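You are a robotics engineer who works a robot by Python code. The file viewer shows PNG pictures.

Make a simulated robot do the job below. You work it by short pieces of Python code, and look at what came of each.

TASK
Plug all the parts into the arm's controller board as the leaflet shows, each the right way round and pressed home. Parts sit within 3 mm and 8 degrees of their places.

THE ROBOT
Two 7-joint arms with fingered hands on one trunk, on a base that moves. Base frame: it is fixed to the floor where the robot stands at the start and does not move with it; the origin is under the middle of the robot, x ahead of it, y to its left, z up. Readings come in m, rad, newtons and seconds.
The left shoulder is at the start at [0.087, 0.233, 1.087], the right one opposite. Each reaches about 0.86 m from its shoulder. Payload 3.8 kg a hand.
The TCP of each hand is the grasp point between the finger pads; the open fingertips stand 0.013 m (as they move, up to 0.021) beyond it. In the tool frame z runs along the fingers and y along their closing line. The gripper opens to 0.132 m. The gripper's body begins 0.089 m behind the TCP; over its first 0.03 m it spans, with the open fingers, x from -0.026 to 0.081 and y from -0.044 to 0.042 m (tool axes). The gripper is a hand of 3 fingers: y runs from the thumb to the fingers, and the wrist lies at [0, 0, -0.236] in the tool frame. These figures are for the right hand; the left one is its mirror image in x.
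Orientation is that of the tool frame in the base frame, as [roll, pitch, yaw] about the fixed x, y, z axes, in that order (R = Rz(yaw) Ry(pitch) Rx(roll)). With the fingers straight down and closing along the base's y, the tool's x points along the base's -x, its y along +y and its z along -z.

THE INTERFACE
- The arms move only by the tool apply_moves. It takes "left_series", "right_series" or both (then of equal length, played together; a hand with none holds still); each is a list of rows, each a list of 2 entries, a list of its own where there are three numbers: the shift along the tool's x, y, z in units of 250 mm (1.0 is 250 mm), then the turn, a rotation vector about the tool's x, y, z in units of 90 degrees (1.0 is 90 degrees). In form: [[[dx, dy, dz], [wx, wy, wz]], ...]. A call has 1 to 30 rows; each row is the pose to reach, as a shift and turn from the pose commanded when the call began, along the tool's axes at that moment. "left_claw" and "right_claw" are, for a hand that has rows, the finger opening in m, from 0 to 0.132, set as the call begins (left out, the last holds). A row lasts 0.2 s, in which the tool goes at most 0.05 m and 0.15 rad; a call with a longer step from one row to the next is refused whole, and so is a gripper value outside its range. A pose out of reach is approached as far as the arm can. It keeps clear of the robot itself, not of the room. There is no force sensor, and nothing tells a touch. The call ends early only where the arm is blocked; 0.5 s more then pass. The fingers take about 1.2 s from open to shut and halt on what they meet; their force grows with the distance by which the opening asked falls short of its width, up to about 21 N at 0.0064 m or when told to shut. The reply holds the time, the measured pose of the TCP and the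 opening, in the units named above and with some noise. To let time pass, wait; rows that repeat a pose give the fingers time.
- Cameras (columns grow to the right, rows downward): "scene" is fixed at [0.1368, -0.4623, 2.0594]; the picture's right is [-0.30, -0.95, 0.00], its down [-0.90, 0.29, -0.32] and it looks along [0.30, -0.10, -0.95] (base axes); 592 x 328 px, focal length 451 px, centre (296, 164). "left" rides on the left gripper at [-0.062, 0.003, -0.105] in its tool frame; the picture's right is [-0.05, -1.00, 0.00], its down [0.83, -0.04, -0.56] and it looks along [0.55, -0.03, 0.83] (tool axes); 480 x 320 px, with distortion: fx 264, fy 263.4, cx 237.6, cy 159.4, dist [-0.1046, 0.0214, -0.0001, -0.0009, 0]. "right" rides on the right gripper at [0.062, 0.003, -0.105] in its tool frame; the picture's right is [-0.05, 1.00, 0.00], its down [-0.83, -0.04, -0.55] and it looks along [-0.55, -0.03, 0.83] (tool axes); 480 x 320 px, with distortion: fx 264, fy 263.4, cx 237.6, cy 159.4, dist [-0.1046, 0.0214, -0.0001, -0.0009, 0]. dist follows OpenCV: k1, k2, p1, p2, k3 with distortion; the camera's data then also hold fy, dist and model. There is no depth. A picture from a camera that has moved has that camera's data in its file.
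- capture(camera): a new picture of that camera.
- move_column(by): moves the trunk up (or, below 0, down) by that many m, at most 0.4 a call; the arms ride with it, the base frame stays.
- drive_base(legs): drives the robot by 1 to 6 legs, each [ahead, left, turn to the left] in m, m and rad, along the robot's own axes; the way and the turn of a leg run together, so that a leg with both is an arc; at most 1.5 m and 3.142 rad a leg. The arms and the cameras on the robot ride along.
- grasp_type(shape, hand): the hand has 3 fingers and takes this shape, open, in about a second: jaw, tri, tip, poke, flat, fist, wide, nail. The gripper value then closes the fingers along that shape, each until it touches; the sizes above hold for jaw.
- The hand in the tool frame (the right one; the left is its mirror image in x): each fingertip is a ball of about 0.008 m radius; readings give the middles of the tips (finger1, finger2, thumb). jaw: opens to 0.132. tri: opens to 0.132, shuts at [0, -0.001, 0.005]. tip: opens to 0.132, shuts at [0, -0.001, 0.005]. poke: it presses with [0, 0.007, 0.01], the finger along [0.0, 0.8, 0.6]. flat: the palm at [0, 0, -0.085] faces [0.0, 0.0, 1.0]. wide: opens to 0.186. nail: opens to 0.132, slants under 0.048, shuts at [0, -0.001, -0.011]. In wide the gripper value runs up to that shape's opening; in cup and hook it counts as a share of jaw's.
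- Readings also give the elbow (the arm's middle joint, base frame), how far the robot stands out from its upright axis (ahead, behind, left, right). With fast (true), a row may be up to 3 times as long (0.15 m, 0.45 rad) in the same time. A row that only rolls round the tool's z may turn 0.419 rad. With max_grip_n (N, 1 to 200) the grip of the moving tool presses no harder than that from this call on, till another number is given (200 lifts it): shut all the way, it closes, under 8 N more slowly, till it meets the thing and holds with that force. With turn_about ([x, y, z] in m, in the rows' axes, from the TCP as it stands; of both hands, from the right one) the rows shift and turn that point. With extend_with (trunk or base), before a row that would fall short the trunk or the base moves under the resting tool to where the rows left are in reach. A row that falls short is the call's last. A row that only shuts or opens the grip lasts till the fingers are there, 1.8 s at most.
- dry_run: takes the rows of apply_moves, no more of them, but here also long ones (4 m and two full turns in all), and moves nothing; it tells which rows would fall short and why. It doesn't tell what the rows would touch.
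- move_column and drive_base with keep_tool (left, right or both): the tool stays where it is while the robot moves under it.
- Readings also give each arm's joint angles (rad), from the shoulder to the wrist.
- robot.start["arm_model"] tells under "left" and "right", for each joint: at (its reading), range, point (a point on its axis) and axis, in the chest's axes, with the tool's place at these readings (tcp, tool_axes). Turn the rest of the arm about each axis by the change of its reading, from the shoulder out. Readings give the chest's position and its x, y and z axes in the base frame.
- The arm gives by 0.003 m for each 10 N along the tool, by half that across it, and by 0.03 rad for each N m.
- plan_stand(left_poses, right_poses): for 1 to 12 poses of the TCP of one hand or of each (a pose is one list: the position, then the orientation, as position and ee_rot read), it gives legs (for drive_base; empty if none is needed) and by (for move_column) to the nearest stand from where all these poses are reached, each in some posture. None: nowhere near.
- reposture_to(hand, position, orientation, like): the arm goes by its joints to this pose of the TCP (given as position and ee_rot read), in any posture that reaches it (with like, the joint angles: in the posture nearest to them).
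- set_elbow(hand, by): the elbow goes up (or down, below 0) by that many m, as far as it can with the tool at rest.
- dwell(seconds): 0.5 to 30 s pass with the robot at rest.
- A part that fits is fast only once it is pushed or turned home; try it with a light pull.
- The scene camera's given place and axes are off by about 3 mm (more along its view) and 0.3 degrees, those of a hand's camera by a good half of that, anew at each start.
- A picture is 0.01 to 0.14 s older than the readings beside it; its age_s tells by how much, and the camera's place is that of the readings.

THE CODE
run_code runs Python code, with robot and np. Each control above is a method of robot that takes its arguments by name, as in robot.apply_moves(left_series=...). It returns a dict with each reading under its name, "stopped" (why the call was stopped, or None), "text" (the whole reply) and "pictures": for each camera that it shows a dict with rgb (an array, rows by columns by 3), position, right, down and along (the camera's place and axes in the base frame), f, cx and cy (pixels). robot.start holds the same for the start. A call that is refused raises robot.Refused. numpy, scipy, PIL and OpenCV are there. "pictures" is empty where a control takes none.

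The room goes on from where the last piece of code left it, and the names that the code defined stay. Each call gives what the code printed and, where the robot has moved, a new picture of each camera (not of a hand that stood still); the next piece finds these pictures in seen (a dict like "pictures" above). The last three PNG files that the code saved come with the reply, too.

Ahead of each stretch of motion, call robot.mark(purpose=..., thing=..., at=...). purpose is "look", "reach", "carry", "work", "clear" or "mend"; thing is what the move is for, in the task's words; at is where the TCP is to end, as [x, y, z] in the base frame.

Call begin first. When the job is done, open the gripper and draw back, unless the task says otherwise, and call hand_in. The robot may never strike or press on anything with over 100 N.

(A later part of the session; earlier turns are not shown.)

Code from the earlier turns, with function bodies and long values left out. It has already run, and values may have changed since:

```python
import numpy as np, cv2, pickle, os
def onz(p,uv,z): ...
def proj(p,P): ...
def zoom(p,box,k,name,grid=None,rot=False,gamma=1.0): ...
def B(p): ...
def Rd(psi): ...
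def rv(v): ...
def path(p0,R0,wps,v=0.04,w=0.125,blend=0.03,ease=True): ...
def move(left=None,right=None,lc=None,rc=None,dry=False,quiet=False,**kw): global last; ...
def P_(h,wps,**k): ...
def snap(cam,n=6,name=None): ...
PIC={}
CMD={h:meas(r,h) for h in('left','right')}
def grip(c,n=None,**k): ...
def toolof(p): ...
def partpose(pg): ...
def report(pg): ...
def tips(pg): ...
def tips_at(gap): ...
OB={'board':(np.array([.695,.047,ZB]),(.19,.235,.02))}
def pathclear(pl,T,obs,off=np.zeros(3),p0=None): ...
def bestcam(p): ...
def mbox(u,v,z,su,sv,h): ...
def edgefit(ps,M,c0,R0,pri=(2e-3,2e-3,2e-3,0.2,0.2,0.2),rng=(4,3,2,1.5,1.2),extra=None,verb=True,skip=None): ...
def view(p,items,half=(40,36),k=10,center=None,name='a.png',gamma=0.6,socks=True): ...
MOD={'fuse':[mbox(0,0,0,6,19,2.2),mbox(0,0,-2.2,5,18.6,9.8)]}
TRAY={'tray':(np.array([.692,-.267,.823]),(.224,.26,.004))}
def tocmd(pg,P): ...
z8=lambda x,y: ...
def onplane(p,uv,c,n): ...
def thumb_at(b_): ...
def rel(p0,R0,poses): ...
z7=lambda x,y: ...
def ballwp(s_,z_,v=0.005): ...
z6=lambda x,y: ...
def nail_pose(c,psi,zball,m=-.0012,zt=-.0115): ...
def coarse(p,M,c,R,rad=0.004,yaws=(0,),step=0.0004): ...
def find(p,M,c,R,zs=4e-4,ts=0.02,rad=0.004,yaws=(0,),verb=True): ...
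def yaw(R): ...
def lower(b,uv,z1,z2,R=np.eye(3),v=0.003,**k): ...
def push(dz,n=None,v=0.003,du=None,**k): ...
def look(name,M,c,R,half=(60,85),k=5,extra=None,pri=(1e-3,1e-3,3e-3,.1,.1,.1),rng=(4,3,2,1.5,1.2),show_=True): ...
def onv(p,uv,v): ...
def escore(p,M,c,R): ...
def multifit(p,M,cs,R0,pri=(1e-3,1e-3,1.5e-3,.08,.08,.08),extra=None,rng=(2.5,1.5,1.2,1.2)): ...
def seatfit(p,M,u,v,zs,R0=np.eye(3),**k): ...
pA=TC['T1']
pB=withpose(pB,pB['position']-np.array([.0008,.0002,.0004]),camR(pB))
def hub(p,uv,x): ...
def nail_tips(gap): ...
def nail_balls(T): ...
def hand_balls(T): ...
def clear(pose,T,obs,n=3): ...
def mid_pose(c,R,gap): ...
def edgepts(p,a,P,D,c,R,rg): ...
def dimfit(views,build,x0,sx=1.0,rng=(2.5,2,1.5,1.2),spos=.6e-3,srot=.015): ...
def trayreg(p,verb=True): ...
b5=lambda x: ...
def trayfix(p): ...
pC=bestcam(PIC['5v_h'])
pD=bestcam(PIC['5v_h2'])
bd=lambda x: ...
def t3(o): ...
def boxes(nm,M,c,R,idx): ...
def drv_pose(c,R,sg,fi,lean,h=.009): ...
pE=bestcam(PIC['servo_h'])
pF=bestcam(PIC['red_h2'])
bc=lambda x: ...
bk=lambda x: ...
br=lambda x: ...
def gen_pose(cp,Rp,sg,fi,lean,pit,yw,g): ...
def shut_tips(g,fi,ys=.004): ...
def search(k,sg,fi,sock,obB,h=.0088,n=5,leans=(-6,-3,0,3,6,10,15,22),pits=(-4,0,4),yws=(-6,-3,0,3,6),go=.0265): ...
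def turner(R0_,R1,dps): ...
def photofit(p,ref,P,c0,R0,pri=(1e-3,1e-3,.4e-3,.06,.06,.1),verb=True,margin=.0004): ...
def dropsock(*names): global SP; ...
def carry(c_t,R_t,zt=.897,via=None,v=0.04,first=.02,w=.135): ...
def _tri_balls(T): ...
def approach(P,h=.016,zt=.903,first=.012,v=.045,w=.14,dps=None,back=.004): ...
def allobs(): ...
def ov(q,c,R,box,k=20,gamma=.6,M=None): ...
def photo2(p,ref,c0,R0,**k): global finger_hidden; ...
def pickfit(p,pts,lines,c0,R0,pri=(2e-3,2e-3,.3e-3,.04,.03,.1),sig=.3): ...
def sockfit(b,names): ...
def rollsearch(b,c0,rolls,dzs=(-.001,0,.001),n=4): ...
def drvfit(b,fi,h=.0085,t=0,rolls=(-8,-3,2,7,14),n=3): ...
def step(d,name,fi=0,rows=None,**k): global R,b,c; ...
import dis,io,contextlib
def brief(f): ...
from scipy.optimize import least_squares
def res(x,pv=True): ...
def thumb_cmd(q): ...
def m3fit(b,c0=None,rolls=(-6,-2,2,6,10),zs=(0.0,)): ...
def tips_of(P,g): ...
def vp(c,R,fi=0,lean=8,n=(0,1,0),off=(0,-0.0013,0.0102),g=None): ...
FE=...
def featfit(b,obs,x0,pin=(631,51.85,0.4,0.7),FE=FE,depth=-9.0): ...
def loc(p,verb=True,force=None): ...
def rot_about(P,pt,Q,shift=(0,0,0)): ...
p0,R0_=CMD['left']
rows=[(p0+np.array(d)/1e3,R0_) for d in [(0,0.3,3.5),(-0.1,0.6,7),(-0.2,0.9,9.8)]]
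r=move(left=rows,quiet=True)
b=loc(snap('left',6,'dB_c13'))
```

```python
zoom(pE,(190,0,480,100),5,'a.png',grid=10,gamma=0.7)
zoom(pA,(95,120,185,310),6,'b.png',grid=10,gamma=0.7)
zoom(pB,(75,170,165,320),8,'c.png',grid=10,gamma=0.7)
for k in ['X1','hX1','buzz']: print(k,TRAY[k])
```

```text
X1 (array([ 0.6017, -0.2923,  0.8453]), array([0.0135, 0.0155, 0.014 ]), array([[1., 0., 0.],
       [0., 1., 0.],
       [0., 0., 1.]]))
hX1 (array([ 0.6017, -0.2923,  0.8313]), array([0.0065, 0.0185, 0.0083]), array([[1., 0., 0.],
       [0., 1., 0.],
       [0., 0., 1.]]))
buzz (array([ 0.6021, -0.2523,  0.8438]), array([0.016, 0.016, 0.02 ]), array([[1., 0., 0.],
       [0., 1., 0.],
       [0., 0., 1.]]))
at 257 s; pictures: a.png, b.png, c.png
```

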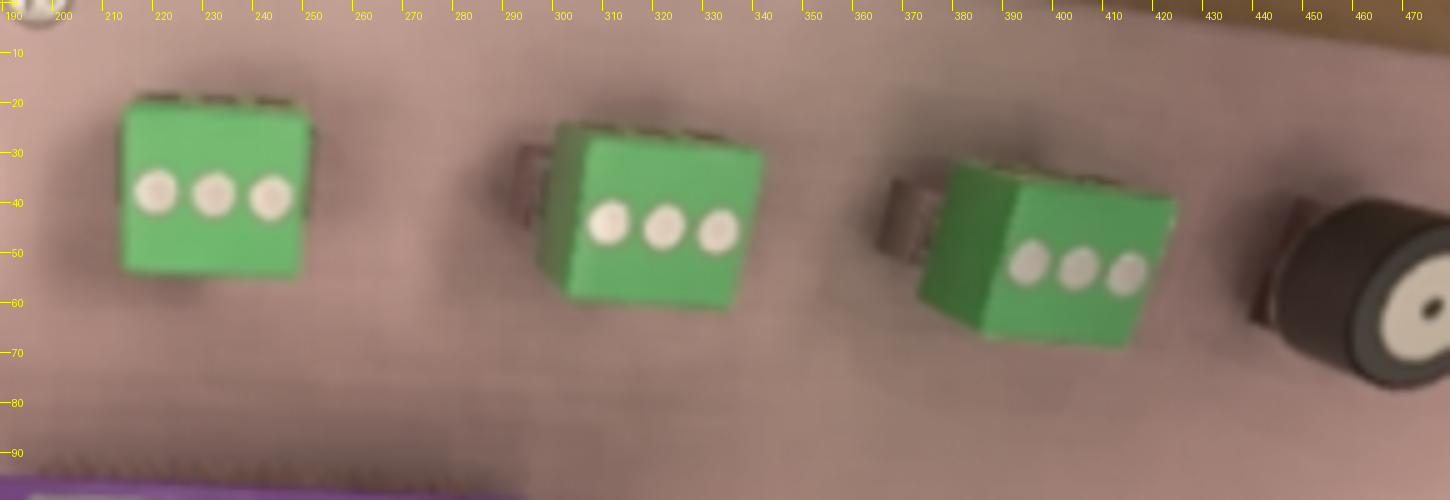

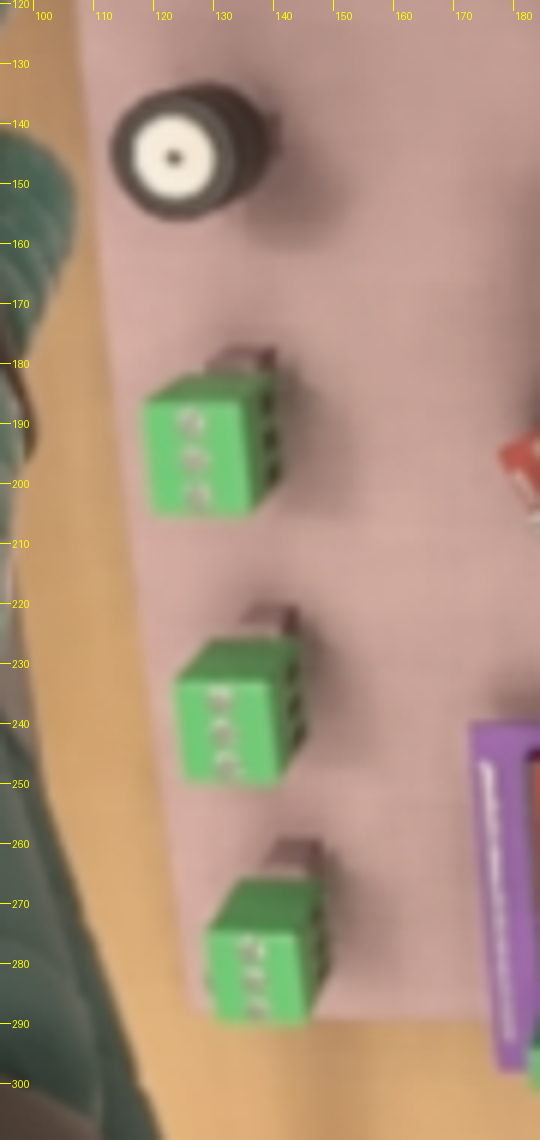

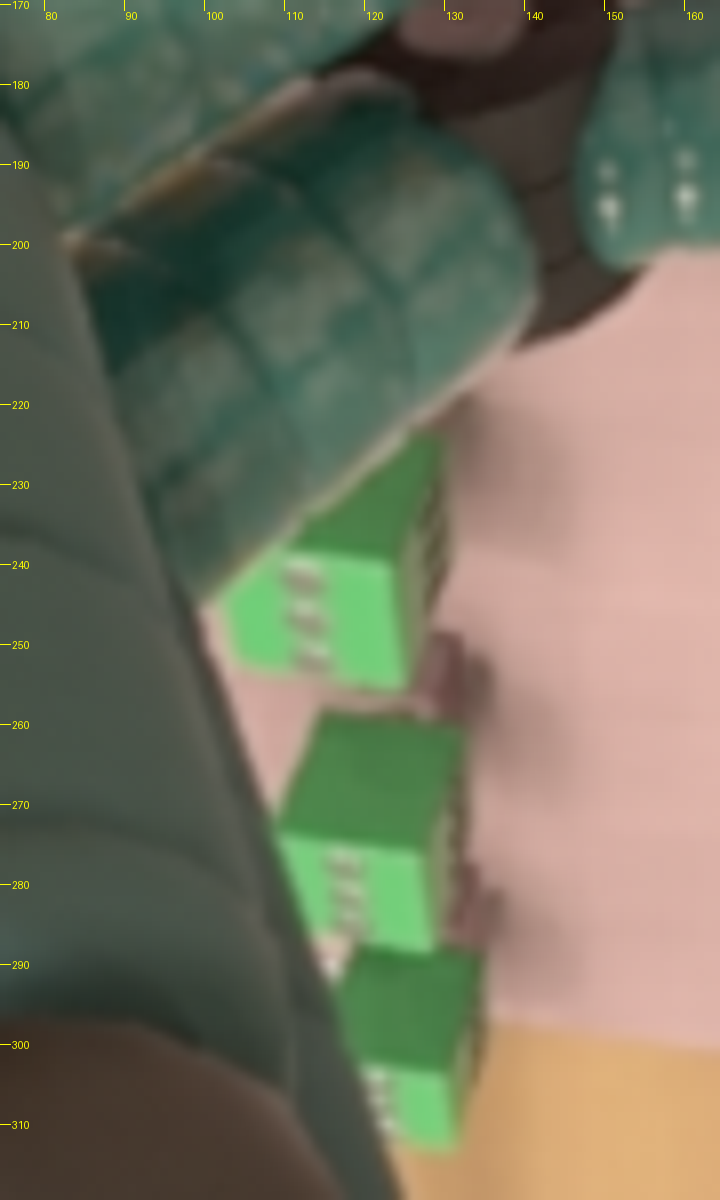

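```python
b4=loc(PIC['dB_c4'])
I3=np.eye(3)
view(b,[(MOD['drv'],np.array([0.631,0.09185,0.8534]),I3,(0,255,0)),(MOD['drv'],np.array([0.631,0.13185,0.8534]),I3,(0,255,0))],half=(70,45),k=9,name='a.png',center=np.array([0.631,0.108,0.8534]),socks=False)
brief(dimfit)
def bt(x): return [mbox(0,0,0,x[0],x[1],x[2])]
views=[(p,np.array([0.6017,v,0.8453]),I3) for p,vs_ in [(pE,(-0.2923,-0.3323,-0.3723)),(pA,(-0.2923,-0.3323,-0.3723)),(pB,(-0.3323,))] for v in vs_]
o=dimfit(views,bt,[13.5,15.5,14])
print(o)
```

```text
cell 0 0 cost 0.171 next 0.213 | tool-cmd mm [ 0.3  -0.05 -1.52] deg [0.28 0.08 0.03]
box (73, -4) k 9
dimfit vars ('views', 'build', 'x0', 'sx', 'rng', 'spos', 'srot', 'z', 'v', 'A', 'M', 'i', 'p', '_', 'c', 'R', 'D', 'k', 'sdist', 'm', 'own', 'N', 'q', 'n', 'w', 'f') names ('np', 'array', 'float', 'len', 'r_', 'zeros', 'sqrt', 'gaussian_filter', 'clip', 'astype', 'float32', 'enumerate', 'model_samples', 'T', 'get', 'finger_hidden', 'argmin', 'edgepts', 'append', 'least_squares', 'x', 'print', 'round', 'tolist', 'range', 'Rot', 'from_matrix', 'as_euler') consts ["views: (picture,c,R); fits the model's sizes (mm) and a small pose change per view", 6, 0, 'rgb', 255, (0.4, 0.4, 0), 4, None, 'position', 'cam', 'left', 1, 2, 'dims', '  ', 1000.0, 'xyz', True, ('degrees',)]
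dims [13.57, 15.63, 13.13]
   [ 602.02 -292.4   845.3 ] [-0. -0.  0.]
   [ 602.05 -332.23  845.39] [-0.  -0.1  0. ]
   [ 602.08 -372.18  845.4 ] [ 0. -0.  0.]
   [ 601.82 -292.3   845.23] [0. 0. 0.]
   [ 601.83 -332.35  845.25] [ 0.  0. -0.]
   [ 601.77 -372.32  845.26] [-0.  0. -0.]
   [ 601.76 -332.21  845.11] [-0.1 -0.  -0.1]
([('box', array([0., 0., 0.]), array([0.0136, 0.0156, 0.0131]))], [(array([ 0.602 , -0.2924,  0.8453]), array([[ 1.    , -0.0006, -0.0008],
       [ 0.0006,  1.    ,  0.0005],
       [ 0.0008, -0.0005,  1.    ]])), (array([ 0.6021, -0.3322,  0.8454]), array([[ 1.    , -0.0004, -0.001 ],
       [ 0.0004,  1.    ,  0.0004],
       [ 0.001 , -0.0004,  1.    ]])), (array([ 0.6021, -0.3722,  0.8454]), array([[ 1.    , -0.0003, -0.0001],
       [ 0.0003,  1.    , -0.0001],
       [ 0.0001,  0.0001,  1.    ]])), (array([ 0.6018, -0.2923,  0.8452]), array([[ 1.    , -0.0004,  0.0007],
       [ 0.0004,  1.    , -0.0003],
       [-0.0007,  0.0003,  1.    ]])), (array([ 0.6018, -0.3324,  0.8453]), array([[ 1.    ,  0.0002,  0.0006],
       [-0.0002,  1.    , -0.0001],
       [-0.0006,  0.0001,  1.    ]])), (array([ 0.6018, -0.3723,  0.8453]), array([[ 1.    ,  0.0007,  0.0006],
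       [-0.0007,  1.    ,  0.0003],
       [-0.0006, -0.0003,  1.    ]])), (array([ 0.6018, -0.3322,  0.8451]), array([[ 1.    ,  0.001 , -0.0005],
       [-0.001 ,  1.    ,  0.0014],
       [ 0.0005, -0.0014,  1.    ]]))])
at 257 s; pictures: a.png
```

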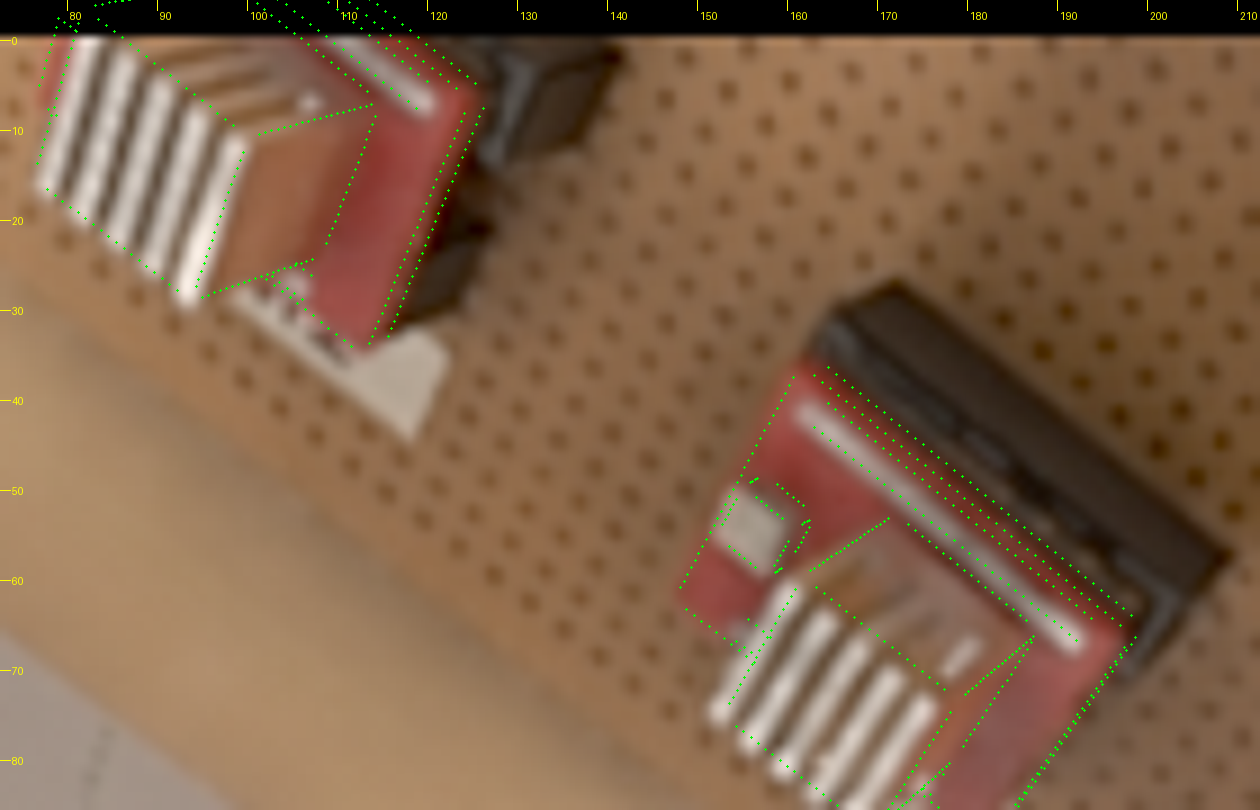

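```python
def qloc(n):
    with contextlib.redirect_stdout(io.StringIO()): return loc(PIC[n])
V_={n:qloc(n) for n in ['dB_c1','dB_c2','dB_c3','dB_c4','dB_c5','dB_c8','dB_c9','dB_c12','dB_c13']}
for v in (0.09185,0.13185):
    for z in (0.8534,0.8545):
        ps=[p for p in V_.values() if (lambda uv: 25<uv[0]<455 and 12<uv[1]<300)(proj(p,np.array([[0.631,v,0.856]]))[0])]
        print(v,z,len(ps),end=' ')
        edgefit(ps,MOD['drv'],np.array([0.631,v,z]),I3,pri=(0.001,0.001,0.001,0.06,0.06,0.06),rng=(2,1.5,1.2,1.0))
view(b,[],half=(70,45),k=11,name='a.png',center=np.array([0.631,0.108,0.8534]),socks=False,gamma=0.5)
view(V_['dB_c3'],[],half=(60,45),k=11,name='b.png',center=np.array([0.631,0.092,0.8534]),socks=False,gamma=0.5)
```

```text
0.09185 0.8534 9 fit [630.76  92.13 853.85] rpy [-2.  -1.3 -0.7] | n 2333 med 0.25 sd [0.02 0.02 0.03] [0.2 0.2 0.2]
0.09185 0.8545 9 fit [630.77  92.13 853.86] rpy [-2.  -1.3 -0.7] | n 2333 med 0.25 sd [0.02 0.02 0.03] [0.2 0.2 0.2]
0.13185 0.8534 1 fit [630.86 131.68 853.79] rpy [ 0.2 -1.1  1.1] | n 200 med 0.28 sd [0.16 0.05 0.43] [0.4 0.5 0.4]
0.13185 0.8545 1 fit [630.72 131.71 854.18] rpy [ 0.1 -1.   1.1] | n 200 med 0.28 sd [0.16 0.05 0.41] [0.4 0.5 0.4]
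box (73, -4) k 11
box (264, 19) k 11
at 257 s; pictures: a.png, b.png
```

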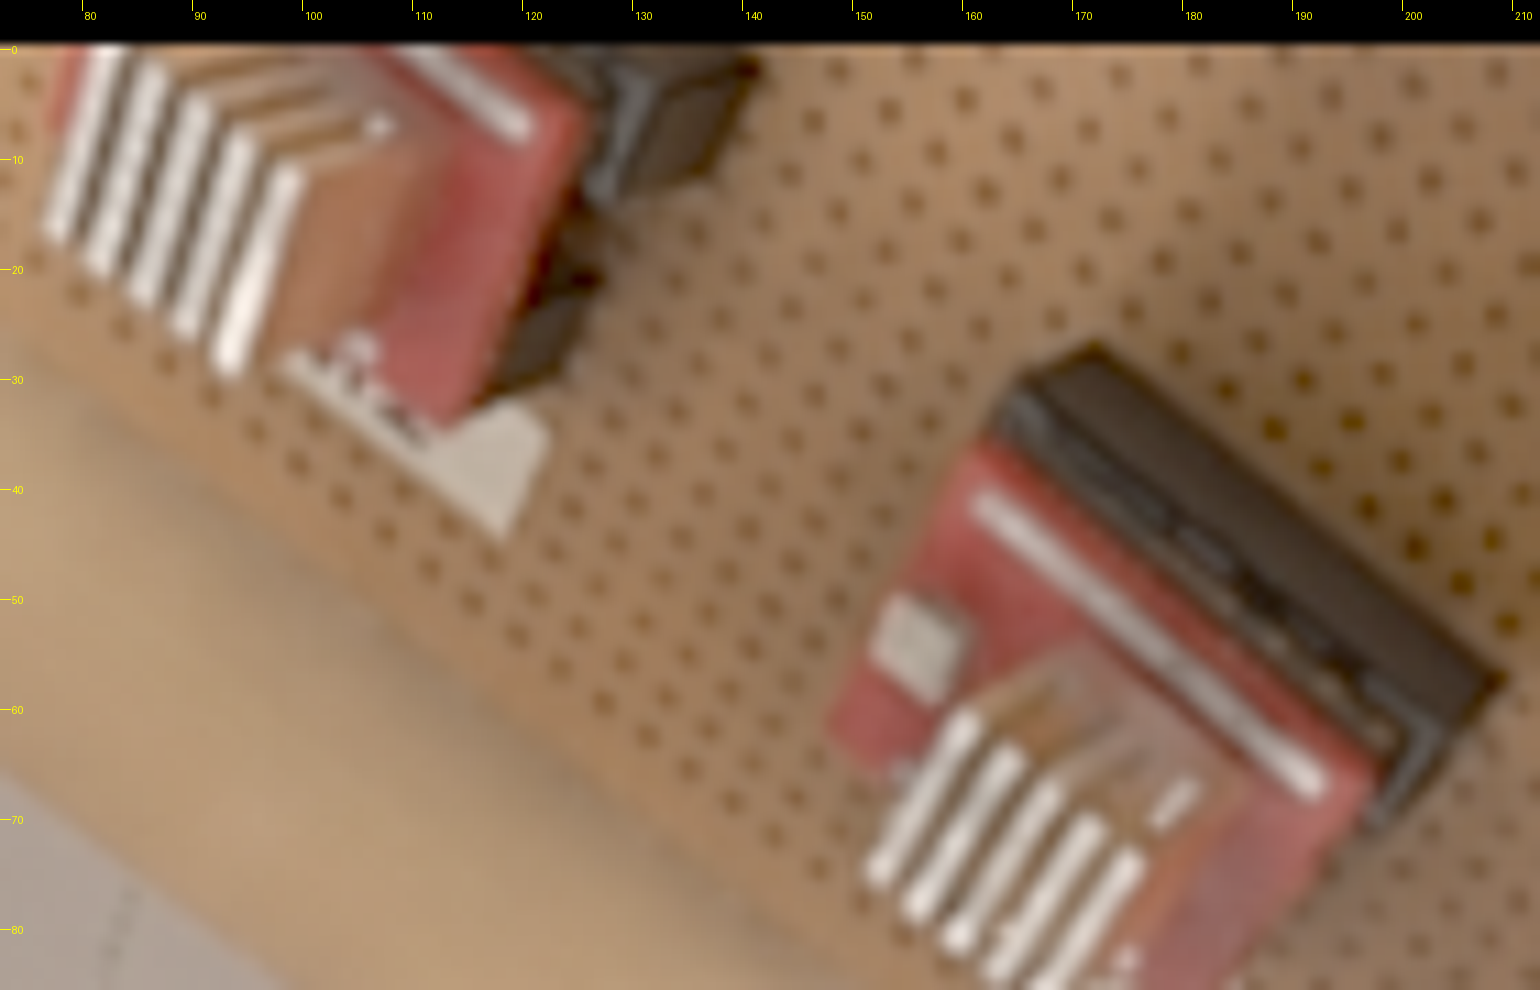

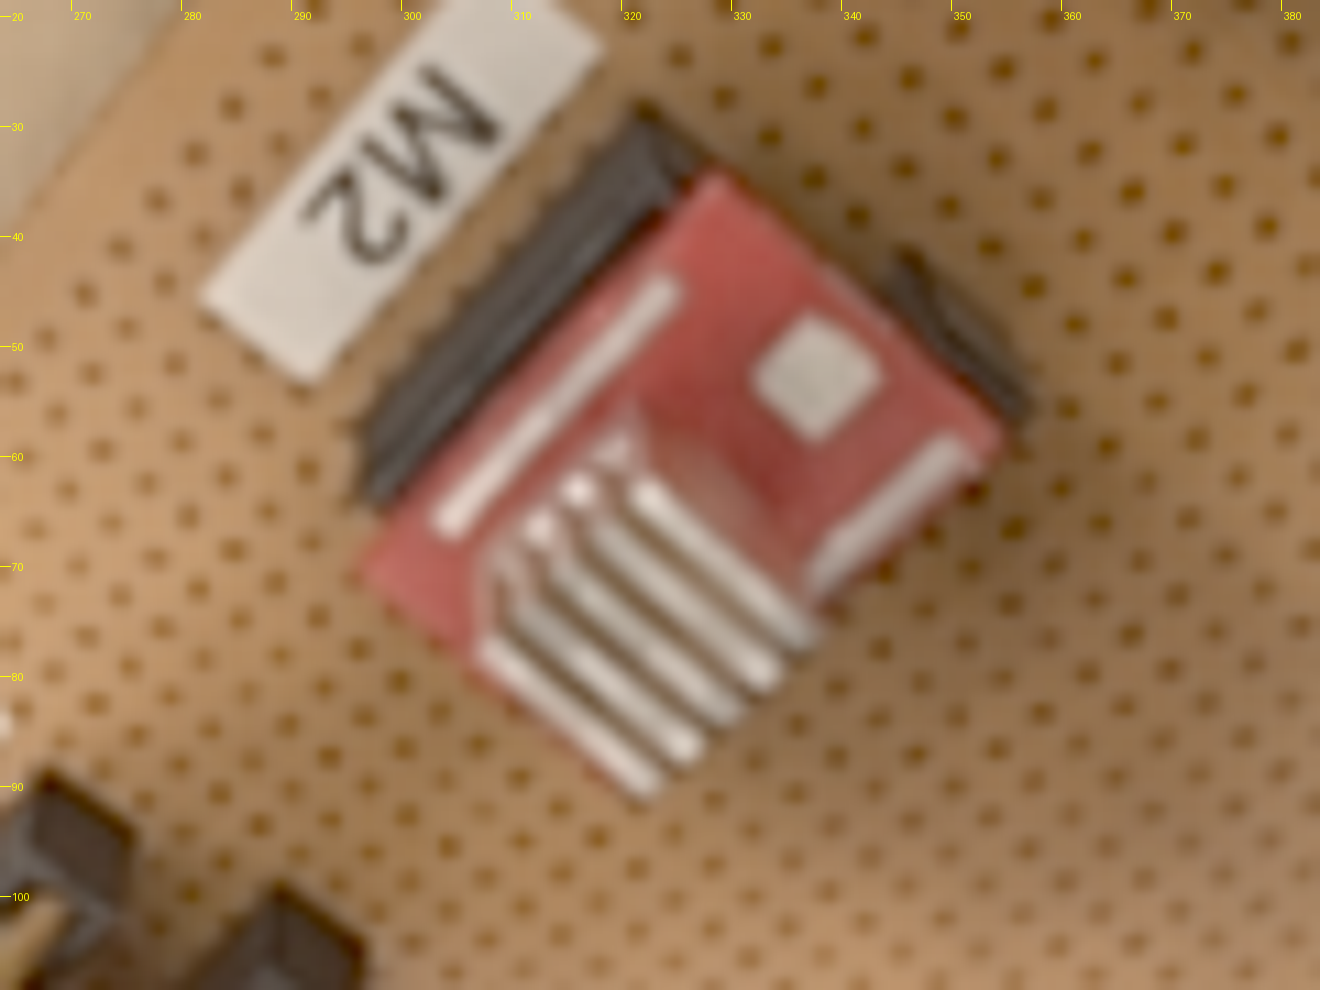

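```python
def jointfit(obs,x0,FE=FE):
    def res(x):
        R=rv(x[3:]); out=[]
        for p,o in obs:
            Pm=np.array([FE[k] for k in o])/1e3
            out.append((proj(p,x[:3]/1e3+Pm@R.T)-np.array(list(o.values()))).ravel())
        return np.concatenate(out)/0.35
    o=least_squares(res,x0); sd=np.sqrt(np.diag(np.linalg.inv(o.jac.T@o.jac)))
    print(np.round(o.x[:3],2),np.round(np.degrees(o.x[3:]),1),'res',np.round(o.fun*0.35,1),'sd',np.round(sd[:3],2),np.round(np.degrees(sd[3:]),1))
jointfit([(b,{'l+':(161.8,41.3),'l-':(191.6,66.8),'pot':(155.6,54.8),'h-+':(175,74.3),'h++':(160,61.3),'h+-':(152.5,75.6)}),
          (V_['dB_c3'],{'l+':(350,59.3),'s+':(323.7,44.7),'s-':(304.2,66),'pot':(337.7,53.2),'h+-':(322.3,63.6),'h++':(337,76),'h--':(307.8,78),'h-+':(322.3,89.8)})],[631,92,853.5,0,0,0])
sockfit(b,['M2']); sockfit(V_['dB_c3'],['M2']); sockfit(b,['M3']); sockfit(V_['dB_c3'],['M3'])
```

```text
[630.85  92.1  853.86] [-0.7 -2.3  0.1] res [-0.1  0.1  0.8 -0.4 -0.5  0.2  0.5 -0.5 -0.4 -0.2 -0.7 -0.3 -0.4  0.5  0.2 -0.  -0.5  0.1 -0.   0.  -0.3 -0.4 -0.   0.2 -0.2 -0.2 -0.1  0.1] sd [0.08 0.06 0.09] [0.4 0.6 0.3]
['M2'] [-0.   -0.11 -0.01]
['M2'] [-0.5   0.21  0.  ]
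['M3'] [-0.49  0.04  0.  ]
['M3'] [-0.46  0.01  0.01]
at 257 s; pictures: none, as the robot has not moved
```

```python
MOD['term']=[mbox(0,0,0,13.6,15.6,13.2)]
p0,R0_=CMD['left']
OFF=np.array([0.1,0.1,-1.6])/1e3
robot.mark(purpose='clear',thing='motor driver M3',at=B(p0+np.array([0,0,0.016])))
R180=Rd(180); TH=np.array([0,-0.0177,0.0039])
def thc(q): return (np.array(q)/1e3-R180@TH-OFF,R180)
pn=p0+np.array([0,0,-0.0012])
rows=[(pn,R0_),(pn+np.array([0,0,0.001]),R0_),(pn+np.array([0,0,0.007]),R0_)]
pl=path(rows[-1][0],R0_,[(pn+np.array([0,0.004,0.019]),R0_),thc([631.6,90.5,883]),thc([631.6,90.5,875])],v=0.014,w=0.14,blend=0.008)
print(len(pl),pathclear(pl,tips_at(0.035),OB,off=OFF,p0=rows[-1]))
r=move(left=rows+pl,lc=0.018,quiet=True); print(r['left_fingertips'],r['stopped'])
b=loc(snap('left',6,'m2_a')); T_=tips(b)
c,R=edgefit([b],MOD['drv'],np.array([0.631,0.13185,0.8535]),I3,pri=(0.001,0.001,0.001,0.06,0.06,0.06),rng=(2,1.5,1.2,1.0))[:2]
edgefit([b,V_['dB_c4'],V_['dB_c13'],V_['dB_c2']],MOD['drv'],np.array([0.631,0.13185,0.8535]),I3,pri=(0.001,0.001,0.001,0.06,0.06,0.06),rng=(2,1.5,1.2,1.0))
edgefit([b,V_['dB_c12'],V_['dB_c13']],MOD['drv'],np.array([0.631,0.05185,0.8535]),I3,pri=(0.001,0.001,0.001,0.06,0.06,0.06),rng=(2,1.5,1.2,1.0))
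view(b,[(MOD['drv'],np.array([0.631,v,0.8534]),I3,(0,255,0)) for v in (0.13185,0.09185,0.05185)],half=(50,90),k=6,name='a.png',center=np.array([0.631,0.098,0.8534]),socks=False)
```

```text
10 ((1.3, 'm21', 'th'), (1.3, 'm21', 'th'))
[[-0.0115, 0.0168, 0.0045], [0.0117, 0.0152, 0.0051], [0.0, -0.0186, 0.0042]] None
cell 0 0 cost 0.379 next 0.394 | tool-cmd mm [-0.07  0.8  -1.01] deg [ 0.07 -0.25  0.02]
tips [[596.9, 102.7, 874.9], [598.6, 79.5, 874.3], [632.3, 91.2, 875.4]]
fit [630.87 131.68 853.92] rpy [-0.2  0.2  0.9] | n 294 med 0.23 sd [0.08 0.09 0.52] [0.6 0.7 0.4]
fit [630.9  131.68 853.65] rpy [ 0.6 -1.3  0.9] | n 762 med 0.27 sd [0.03 0.03 0.07] [0.3 0.3 0.2]
fit [630.97  51.49 853.08] rpy [-2.8 -1.5  1. ] | n 572 med 0.23 sd [0.05 0.08 0.1 ] [0.7 0.6 0.4]
box (220, 23) k 6
at 260 s; pictures: scene, left, a.png
```

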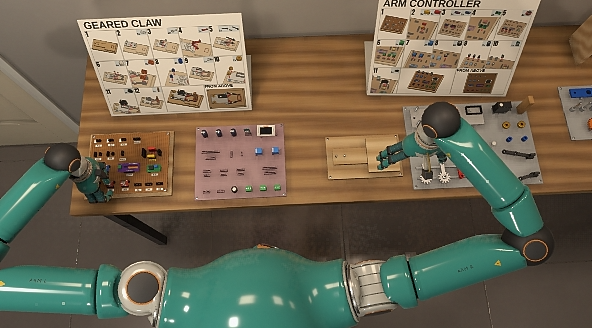

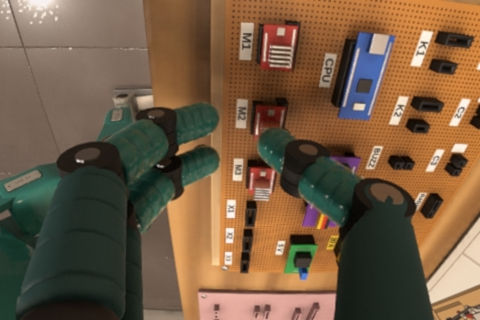

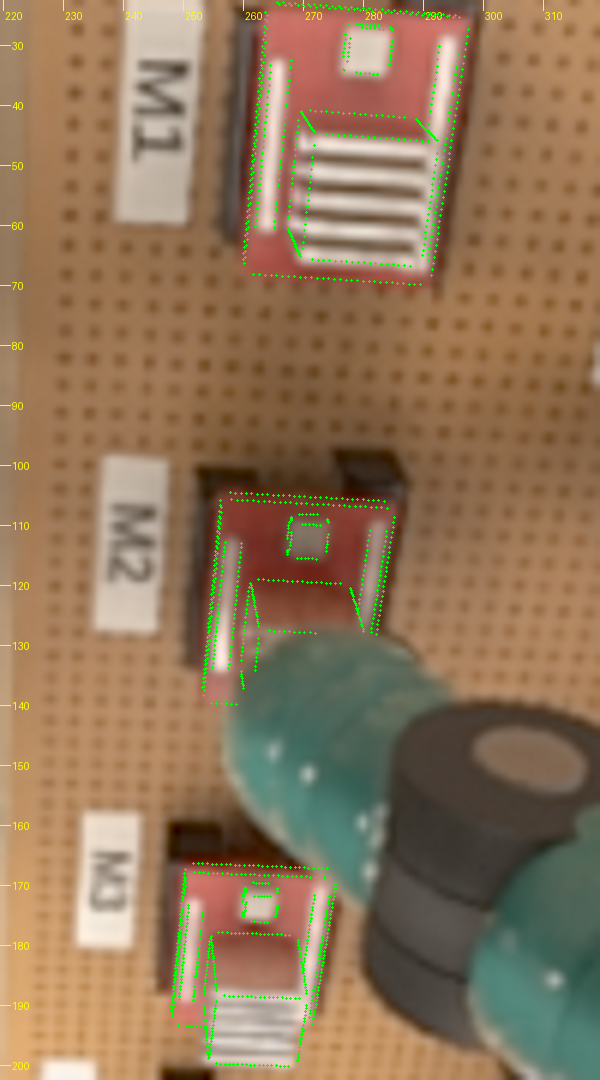

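```python
p0,R0_=CMD['left']
robot.mark(purpose='work',thing='motor driver M2',at=B(p0-np.array([0,0,0.003])))
rows=[(p0+np.array(d)/1e3,R0_) for d in [(-0.5,-0.8,-2.5),(0,-0.9,-5.5),(0.6,-0.9,-8.5),(1.2,-0.9,-11.5)]]
r=move(left=rows,quiet=True); print(r['left_fingertips'],r['stopped'])
b2=loc(snap('left',6,'m2_b')); T_=tips(b2)
for p in (b,b2): edgefit([p],MOD['drv'],np.array([0.631,0.09185,0.8535]),I3,pri=(0.001,0.001,0.001,0.06,0.06,0.06),rng=(2,1.5,1.2,1.0))
view(b2,[(MOD['drv'],np.array([0.631,v,0.8534]),I3,(0,255,0)) for v in (0.09185,)],half=(35,35),k=12,name='a.png',socks=False)
view(b,[(MOD['drv'],np.array([0.631,v,0.8534]),I3,(0,255,0)) for v in (0.09185,)],half=(35,35),k=12,name='b.png',socks=False)
for n in ('X1','X2','X3'): sockfit(b,[n]); sockfit(b2,[n])
```

```text
[[-0.0115, 0.0168, 0.0045], [0.0117, 0.0152, 0.0051], [0.0001, -0.0143, 0.0029]] None
cell 0 0 cost 0.384 next 0.392 | tool-cmd mm [2.25 0.67 7.86] deg [ 0.28 -1.4   0.01]
tips [[600.6, 101.7, 872.0], [602.2, 78.5, 871.3], [631.6, 90.1, 874.3]]
fit [630.86  92.27 853.88] rpy [-1.4 -1.1  0.8] | n 219 med 0.37 sd [0.11 0.32 0.7 ] [1.4 1.4 0.7]
fit [631.04  91.82 853.61] rpy [0.1 2.3 0.2] | n 219 med 0.30 sd [0.11 0.3  0.69] [1.6 1.3 0.6]
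box (226, 85) k 12
box (233, 85) k 12
['X1'] [-0.26  0.04  0.  ]
['X1'] [-0.31  0.07  0.  ]
['X2'] [-0.29 -0.68  0.01]
['X2'] [-0.17 -0.68  0.01]
['X3'] [-0.32  0.2  -0.  ]
['X3'] [-0.16  0.03 -0.  ]
at 261 s; pictures: scene, left, a.png, b.png
```

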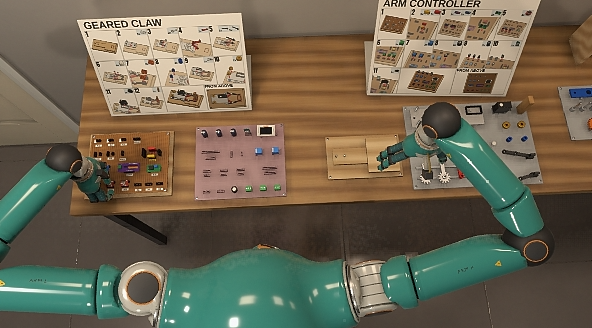

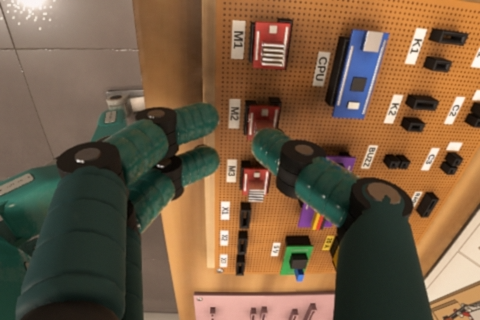

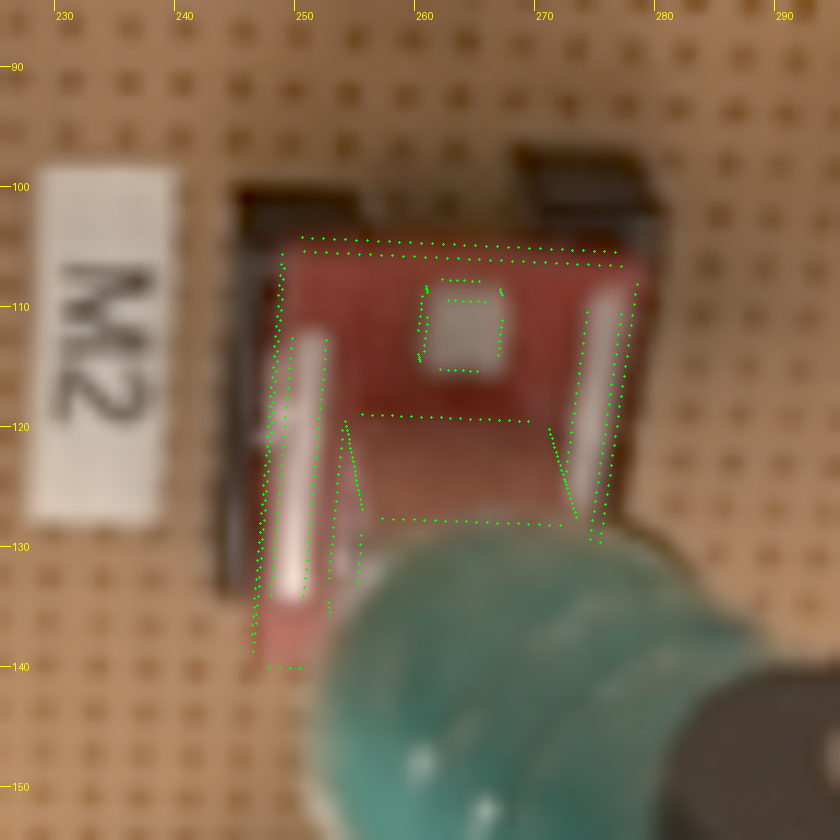

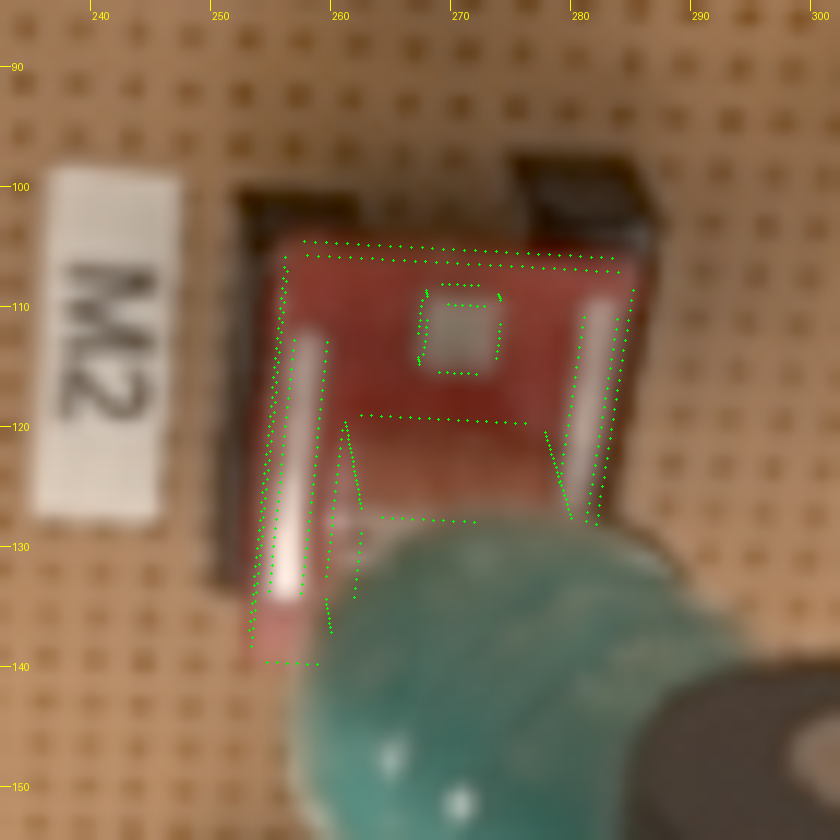

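```python
def term_pose(c,y=0.0005,dz=-0.0015): return (np.array(c)-R180@np.array([0,y,0])+np.array([0,0,dz]),R180)
cT=np.array([0.6019,-0.2923,0.8453])
Pg=term_pose(cT)
rows=approach((Pg[0]-OFF,Pg[1]),h=0.015,zt=0.897,first=0.016)
print(len(rows),pathclear(rows[1:],tips_at(0.035),allobs(),off=OFF,p0=rows[0]),clear(Pg,tips_at(0.035),TRAY))
robot.mark(purpose='reach',thing='green screw terminal',at=B(Pg[0]))
r=move(left=rows,quiet=True); print(r['stopped'])
g=snap('left',6,'x1_h')
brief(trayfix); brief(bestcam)
g=trayfix(g)
c,R=find(g,MOD['term'],cT,I3)[:2]
view(g,[(MOD['term'],c,R,(255,0,0))],half=(45,45),k=10,name='a.png',socks=False)
tt,Rt=toolof(g); print((tt-CMD['left'][0])*1e3)
```

```text
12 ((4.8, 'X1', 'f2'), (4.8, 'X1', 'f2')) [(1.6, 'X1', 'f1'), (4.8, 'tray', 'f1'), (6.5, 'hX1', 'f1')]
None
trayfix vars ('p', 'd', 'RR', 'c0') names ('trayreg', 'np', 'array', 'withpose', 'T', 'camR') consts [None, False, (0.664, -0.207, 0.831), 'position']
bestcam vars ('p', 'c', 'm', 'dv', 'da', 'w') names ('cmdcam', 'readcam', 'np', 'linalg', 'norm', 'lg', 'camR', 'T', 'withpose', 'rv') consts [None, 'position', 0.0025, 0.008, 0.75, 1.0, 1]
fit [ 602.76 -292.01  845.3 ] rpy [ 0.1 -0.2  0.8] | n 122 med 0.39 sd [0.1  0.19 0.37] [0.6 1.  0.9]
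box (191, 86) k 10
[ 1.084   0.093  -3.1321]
at 265 s; pictures: scene, left, a.png
```

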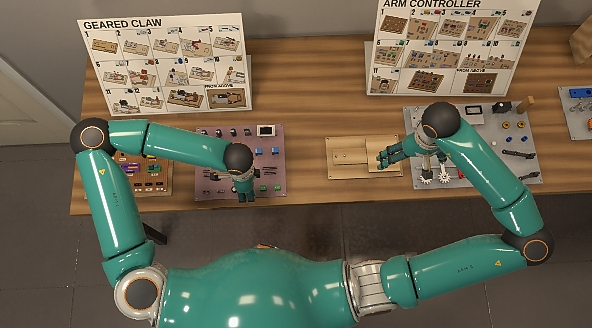

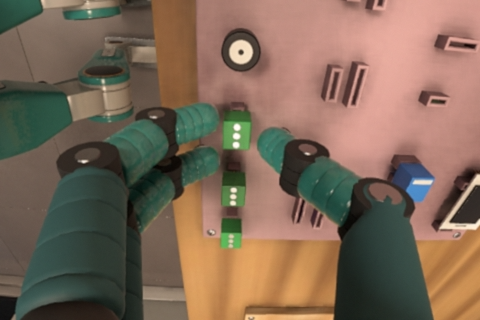

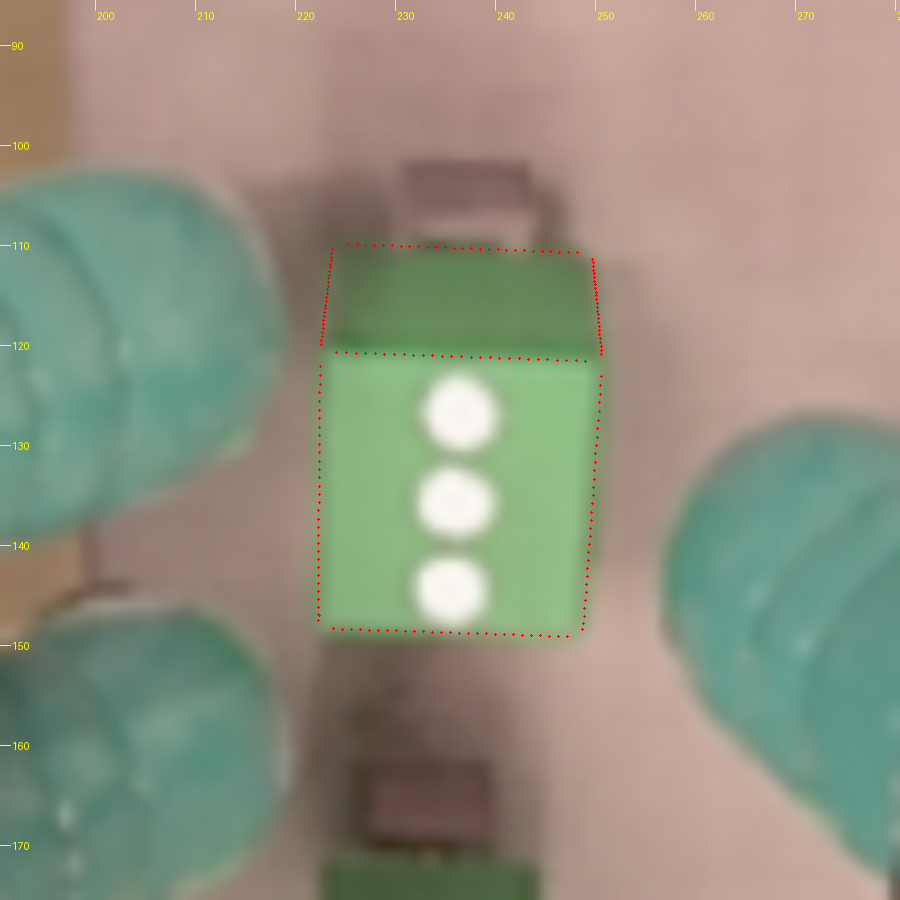

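```python
from scipy.ndimage import label as cclabel, center_of_mass
def screws(p,c,R,verb=True):
    out=[]
    im=p['rgb'].astype(float); w=np.minimum(im[...,0],im[...,2])
    for dv in (0.005,0,-0.005):
        uv=proj(p,(c+R@np.array([0,dv,0.0004]))[None])[0]
        for it in range(3):
            yy,xx=np.mgrid[0:320,0:480]; d=np.hypot(xx-uv[0],yy-uv[1]); m=d<4.9
            lo=np.percentile(w[(d>4.5)&(d<6.5)],30); hi=np.percentile(w[d<2.5],50)
            ww=np.clip((w-lo)/(hi-lo)*1.6-0.3,0,1)*m
            uv=np.array([(ww*xx).sum(),(ww*yy).sum()])/ww.sum()
        out.append(uv)
    return np.array(out)
S=screws(g,c,R); print(S)
X=np.array([np.array(onz(g,s,0.8457)).ravel() for s in S]); print(np.round(X*1e3,2),np.linalg.norm(X[0]-X[2])*500)
g0=bestcam(PIC['x1_h']); print('best',(toolof(g0)[0]-CMD['left'][0])*1e3)
for nm,p in (('fix',g),('best',g0)):
    for k,v in enumerate((-0.2923,-0.3323)):
        print(nm,end=' '); cc,RR=edgefit([p],MOD['term'],np.array([0.6025,v,0.8455]),I3,pri=(0.003,0.003,0.003,0.01,0.01,0.02),rng=(3,2,1.5,1.2))[:2]
SE=screws(pE,np.array([0.602,-0.3722,0.8454]),I3); X=np.array([np.array(onz(pE,s,0.8457)).ravel() for s in SE]); print(np.round(X*1e3,2),np.linalg.norm(X[0]-X[2])*500)
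trayreg(g0)
```

```text
[[236.5929 126.8343]
 [236.077  135.7509]
 [235.6338 144.5204]]
[[ 602.77 -287.06  845.7 ]
 [ 602.76 -291.99  845.7 ]
 [ 602.78 -297.04  845.7 ]] 4.992433210660533
best [ 0.8546  0.2771 -2.0354]
fix fit [ 603.13 -291.81  845.71] rpy [0.  0.1 0.2] | n 122 med 0.18 sd [0.07 0.39 0.77] [0.5 0.5 0.6]
fix fit [ 602.79 -330.91  846.36] rpy [ 0.3  0.  -0. ] | n 123 med 0.27 sd [0.1  0.79 0.93] [0.5 0.5 0.7]
best fit [ 602.92 -291.77  846.52] rpy [0.  0.1 0.2] | n 122 med 0.20 sd [0.07 0.4  0.8 ] [0.5 0.5 0.6]
best fit [ 602.58 -331.07  847.07] rpy [0.2 0.  0.1] | n 123 med 0.26 sd [0.11 0.79 0.93] [0.5 0.5 0.7]
[[ 602.12 -367.23  845.7 ]
 [ 602.13 -372.18  845.7 ]
 [ 602.15 -377.23  845.7 ]] 5.002589544821285
fit [ 663.81 -206.81  832.45] rpy [-0.  -0.1 -0.1] | n 270 med 0.34 sd [0.28 0.11 0.49] [0.2 0.2 0.2]
at 265 s; pictures: none, as the robot has not moved
```

```python
cT=np.array([0.6028,-0.2920,0.84545])
Pg=term_pose(cT); Pc=tocmd(g,Pg)
rows=P_('left',[(Pc[0]+np.array([0,0,0.009]),Pc[1]),Pc],v=0.008)
r=move(left=rows,quiet=True)
g1=trayfix(snap('left',6,'x1_g0')); tips(g1)
def termfit(p,c,R,verb=True,pri=(0.002,0.002,0.002,0.08,0.08,0.08)):
    return edgefit([p],MOD['term'],c,R,pri=pri,rng=(3,2,1.5,1.2),verb=verb)[:2]
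c,R=termfit(g1,cT,I3)
S=screws(g1,c,R); X=np.array([np.array(onz(g1,s,0.84585)).ravel() for s in S]); print(S,np.round(X*1e3,2),np.linalg.norm(X[0]-X[2])*500)
tt,Rt=toolof(g1); print('tool-cmd',(tt-CMD['left'][0])*1e3,'in tool',Rt.T@(c-tt)*1e3)
view(g1,[(MOD['term'],c,R,(255,0,0))],half=(45,45),k=10,name='a.png',socks=False)
```

```text
tips [[586.7, -281.0, 840.2], [588.2, -304.2, 839.6], [621.1, -292.0, 841.2]]
fit [ 603.02 -291.89  845.44] rpy [-0.1  0.9  1.2] | n 123 med 0.19 sd [0.07 0.35 0.62] [0.7 1.2 0.7]
[[236.5836 138.9714]
 [236.0556 148.4908]
 [235.482  157.5956]] [[ 602.84 -286.9   845.85]
 [ 602.85 -291.87  845.85]
 [ 602.82 -296.84  845.85]] 4.9697608184305775
tool-cmd [ 1.2291 -0.376  -2.3525] in tool [-0.5832  0.4224 -0.7058]
box (191, 98) k 10
at 266 s; pictures: scene, left, a.png
```

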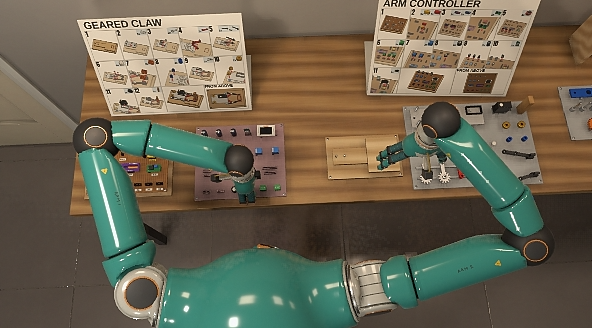

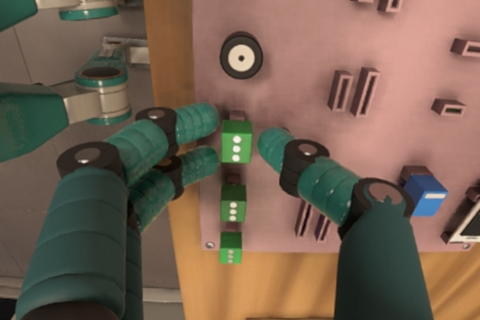

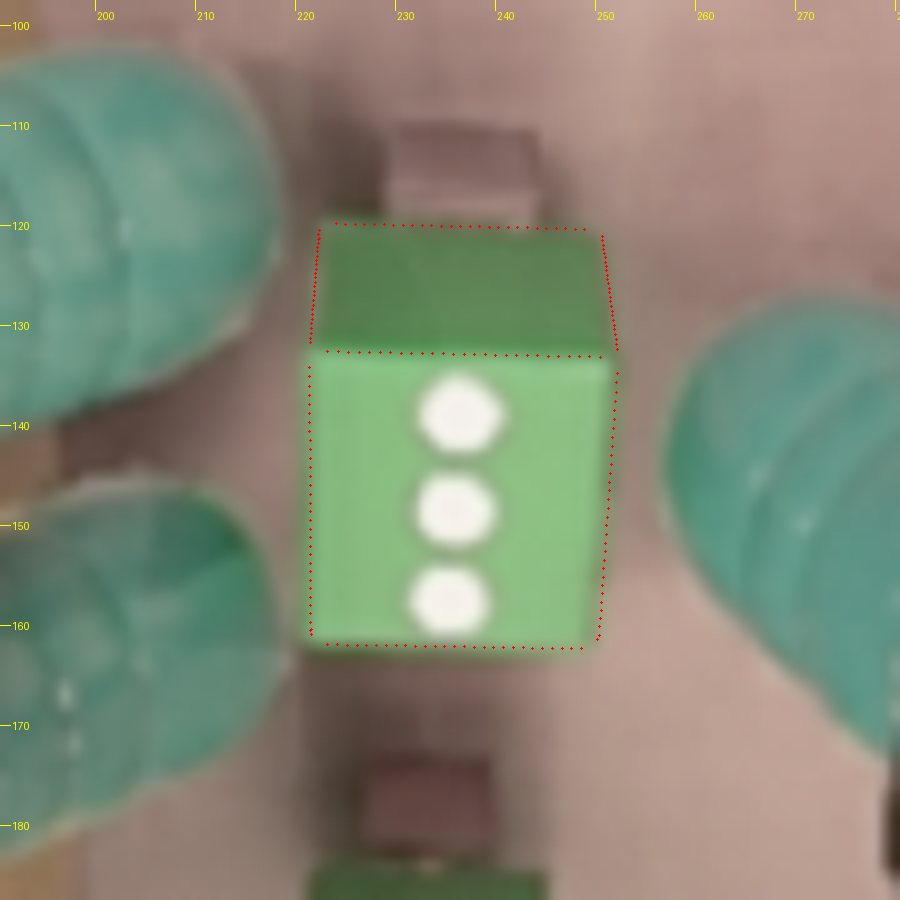

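```python
cH=np.array([0.60285,-0.29188,0.8454])
r=grip(0.0,16)
g2=trayfix(snap('left',6,'x1_g1')); tips(g2)
c,R=termfit(g2,cH,I3)
S=screws(g2,c,R); X=np.array([np.array(onz(g2,s,0.84585)).ravel() for s in S]); print(S,np.round(X*1e3,2),np.linalg.norm(X[0]-X[2])*500)
tt,Rt=toolof(g2); print('tool-cmd',(tt-CMD['left'][0])*1e3,'in tool',Rt.T@(c-tt)*1e3)
view(g2,[(MOD['term'],c,R,(255,0,0))],half=(45,45),k=10,name='a.png',socks=False)
```

```text
t 266.6 stopped None chest [0.1854, -0.3912, 1.0751]
left T [ 0.6029 -0.2903  0.847 ] err mm [ 0.7  1.8 -0.1] rot err deg [ 0.36 -0.39 -0.13] open 0.0094 q [2.265, 0.853, -1.663, 2.19, -1.429, 1.218, 1.759]
tips [[-0.0121, 0.0134, 0.0045], [0.0124, 0.0128, 0.0049], [-0.0007, -0.0121, 0.0041]]
tips [[590.4, -280.4, 839.9], [591.0, -304.9, 839.5], [615.9, -291.8, 840.4]]
fit [ 602.15 -291.8   845.83] rpy [-0.4 -4.3  3.5] | n 111 med 0.19 sd [0.07 0.34 0.6 ] [0.7 0.9 0.7]
[[234.2441 139.3725]
 [234.2256 148.9724]
 [234.1152 158.2426]] [[ 602.12 -287.07  845.85]
 [ 602.34 -292.06  845.85]
 [ 602.52 -297.11  845.85]] 5.0264398811282955
tool-cmd [ 1.5479 -0.4518 -2.6512] in tool [-0.7449  1.6108 -1.3994]
box (188, 98) k 10
at 267 s; pictures: scene, left, a.png
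```

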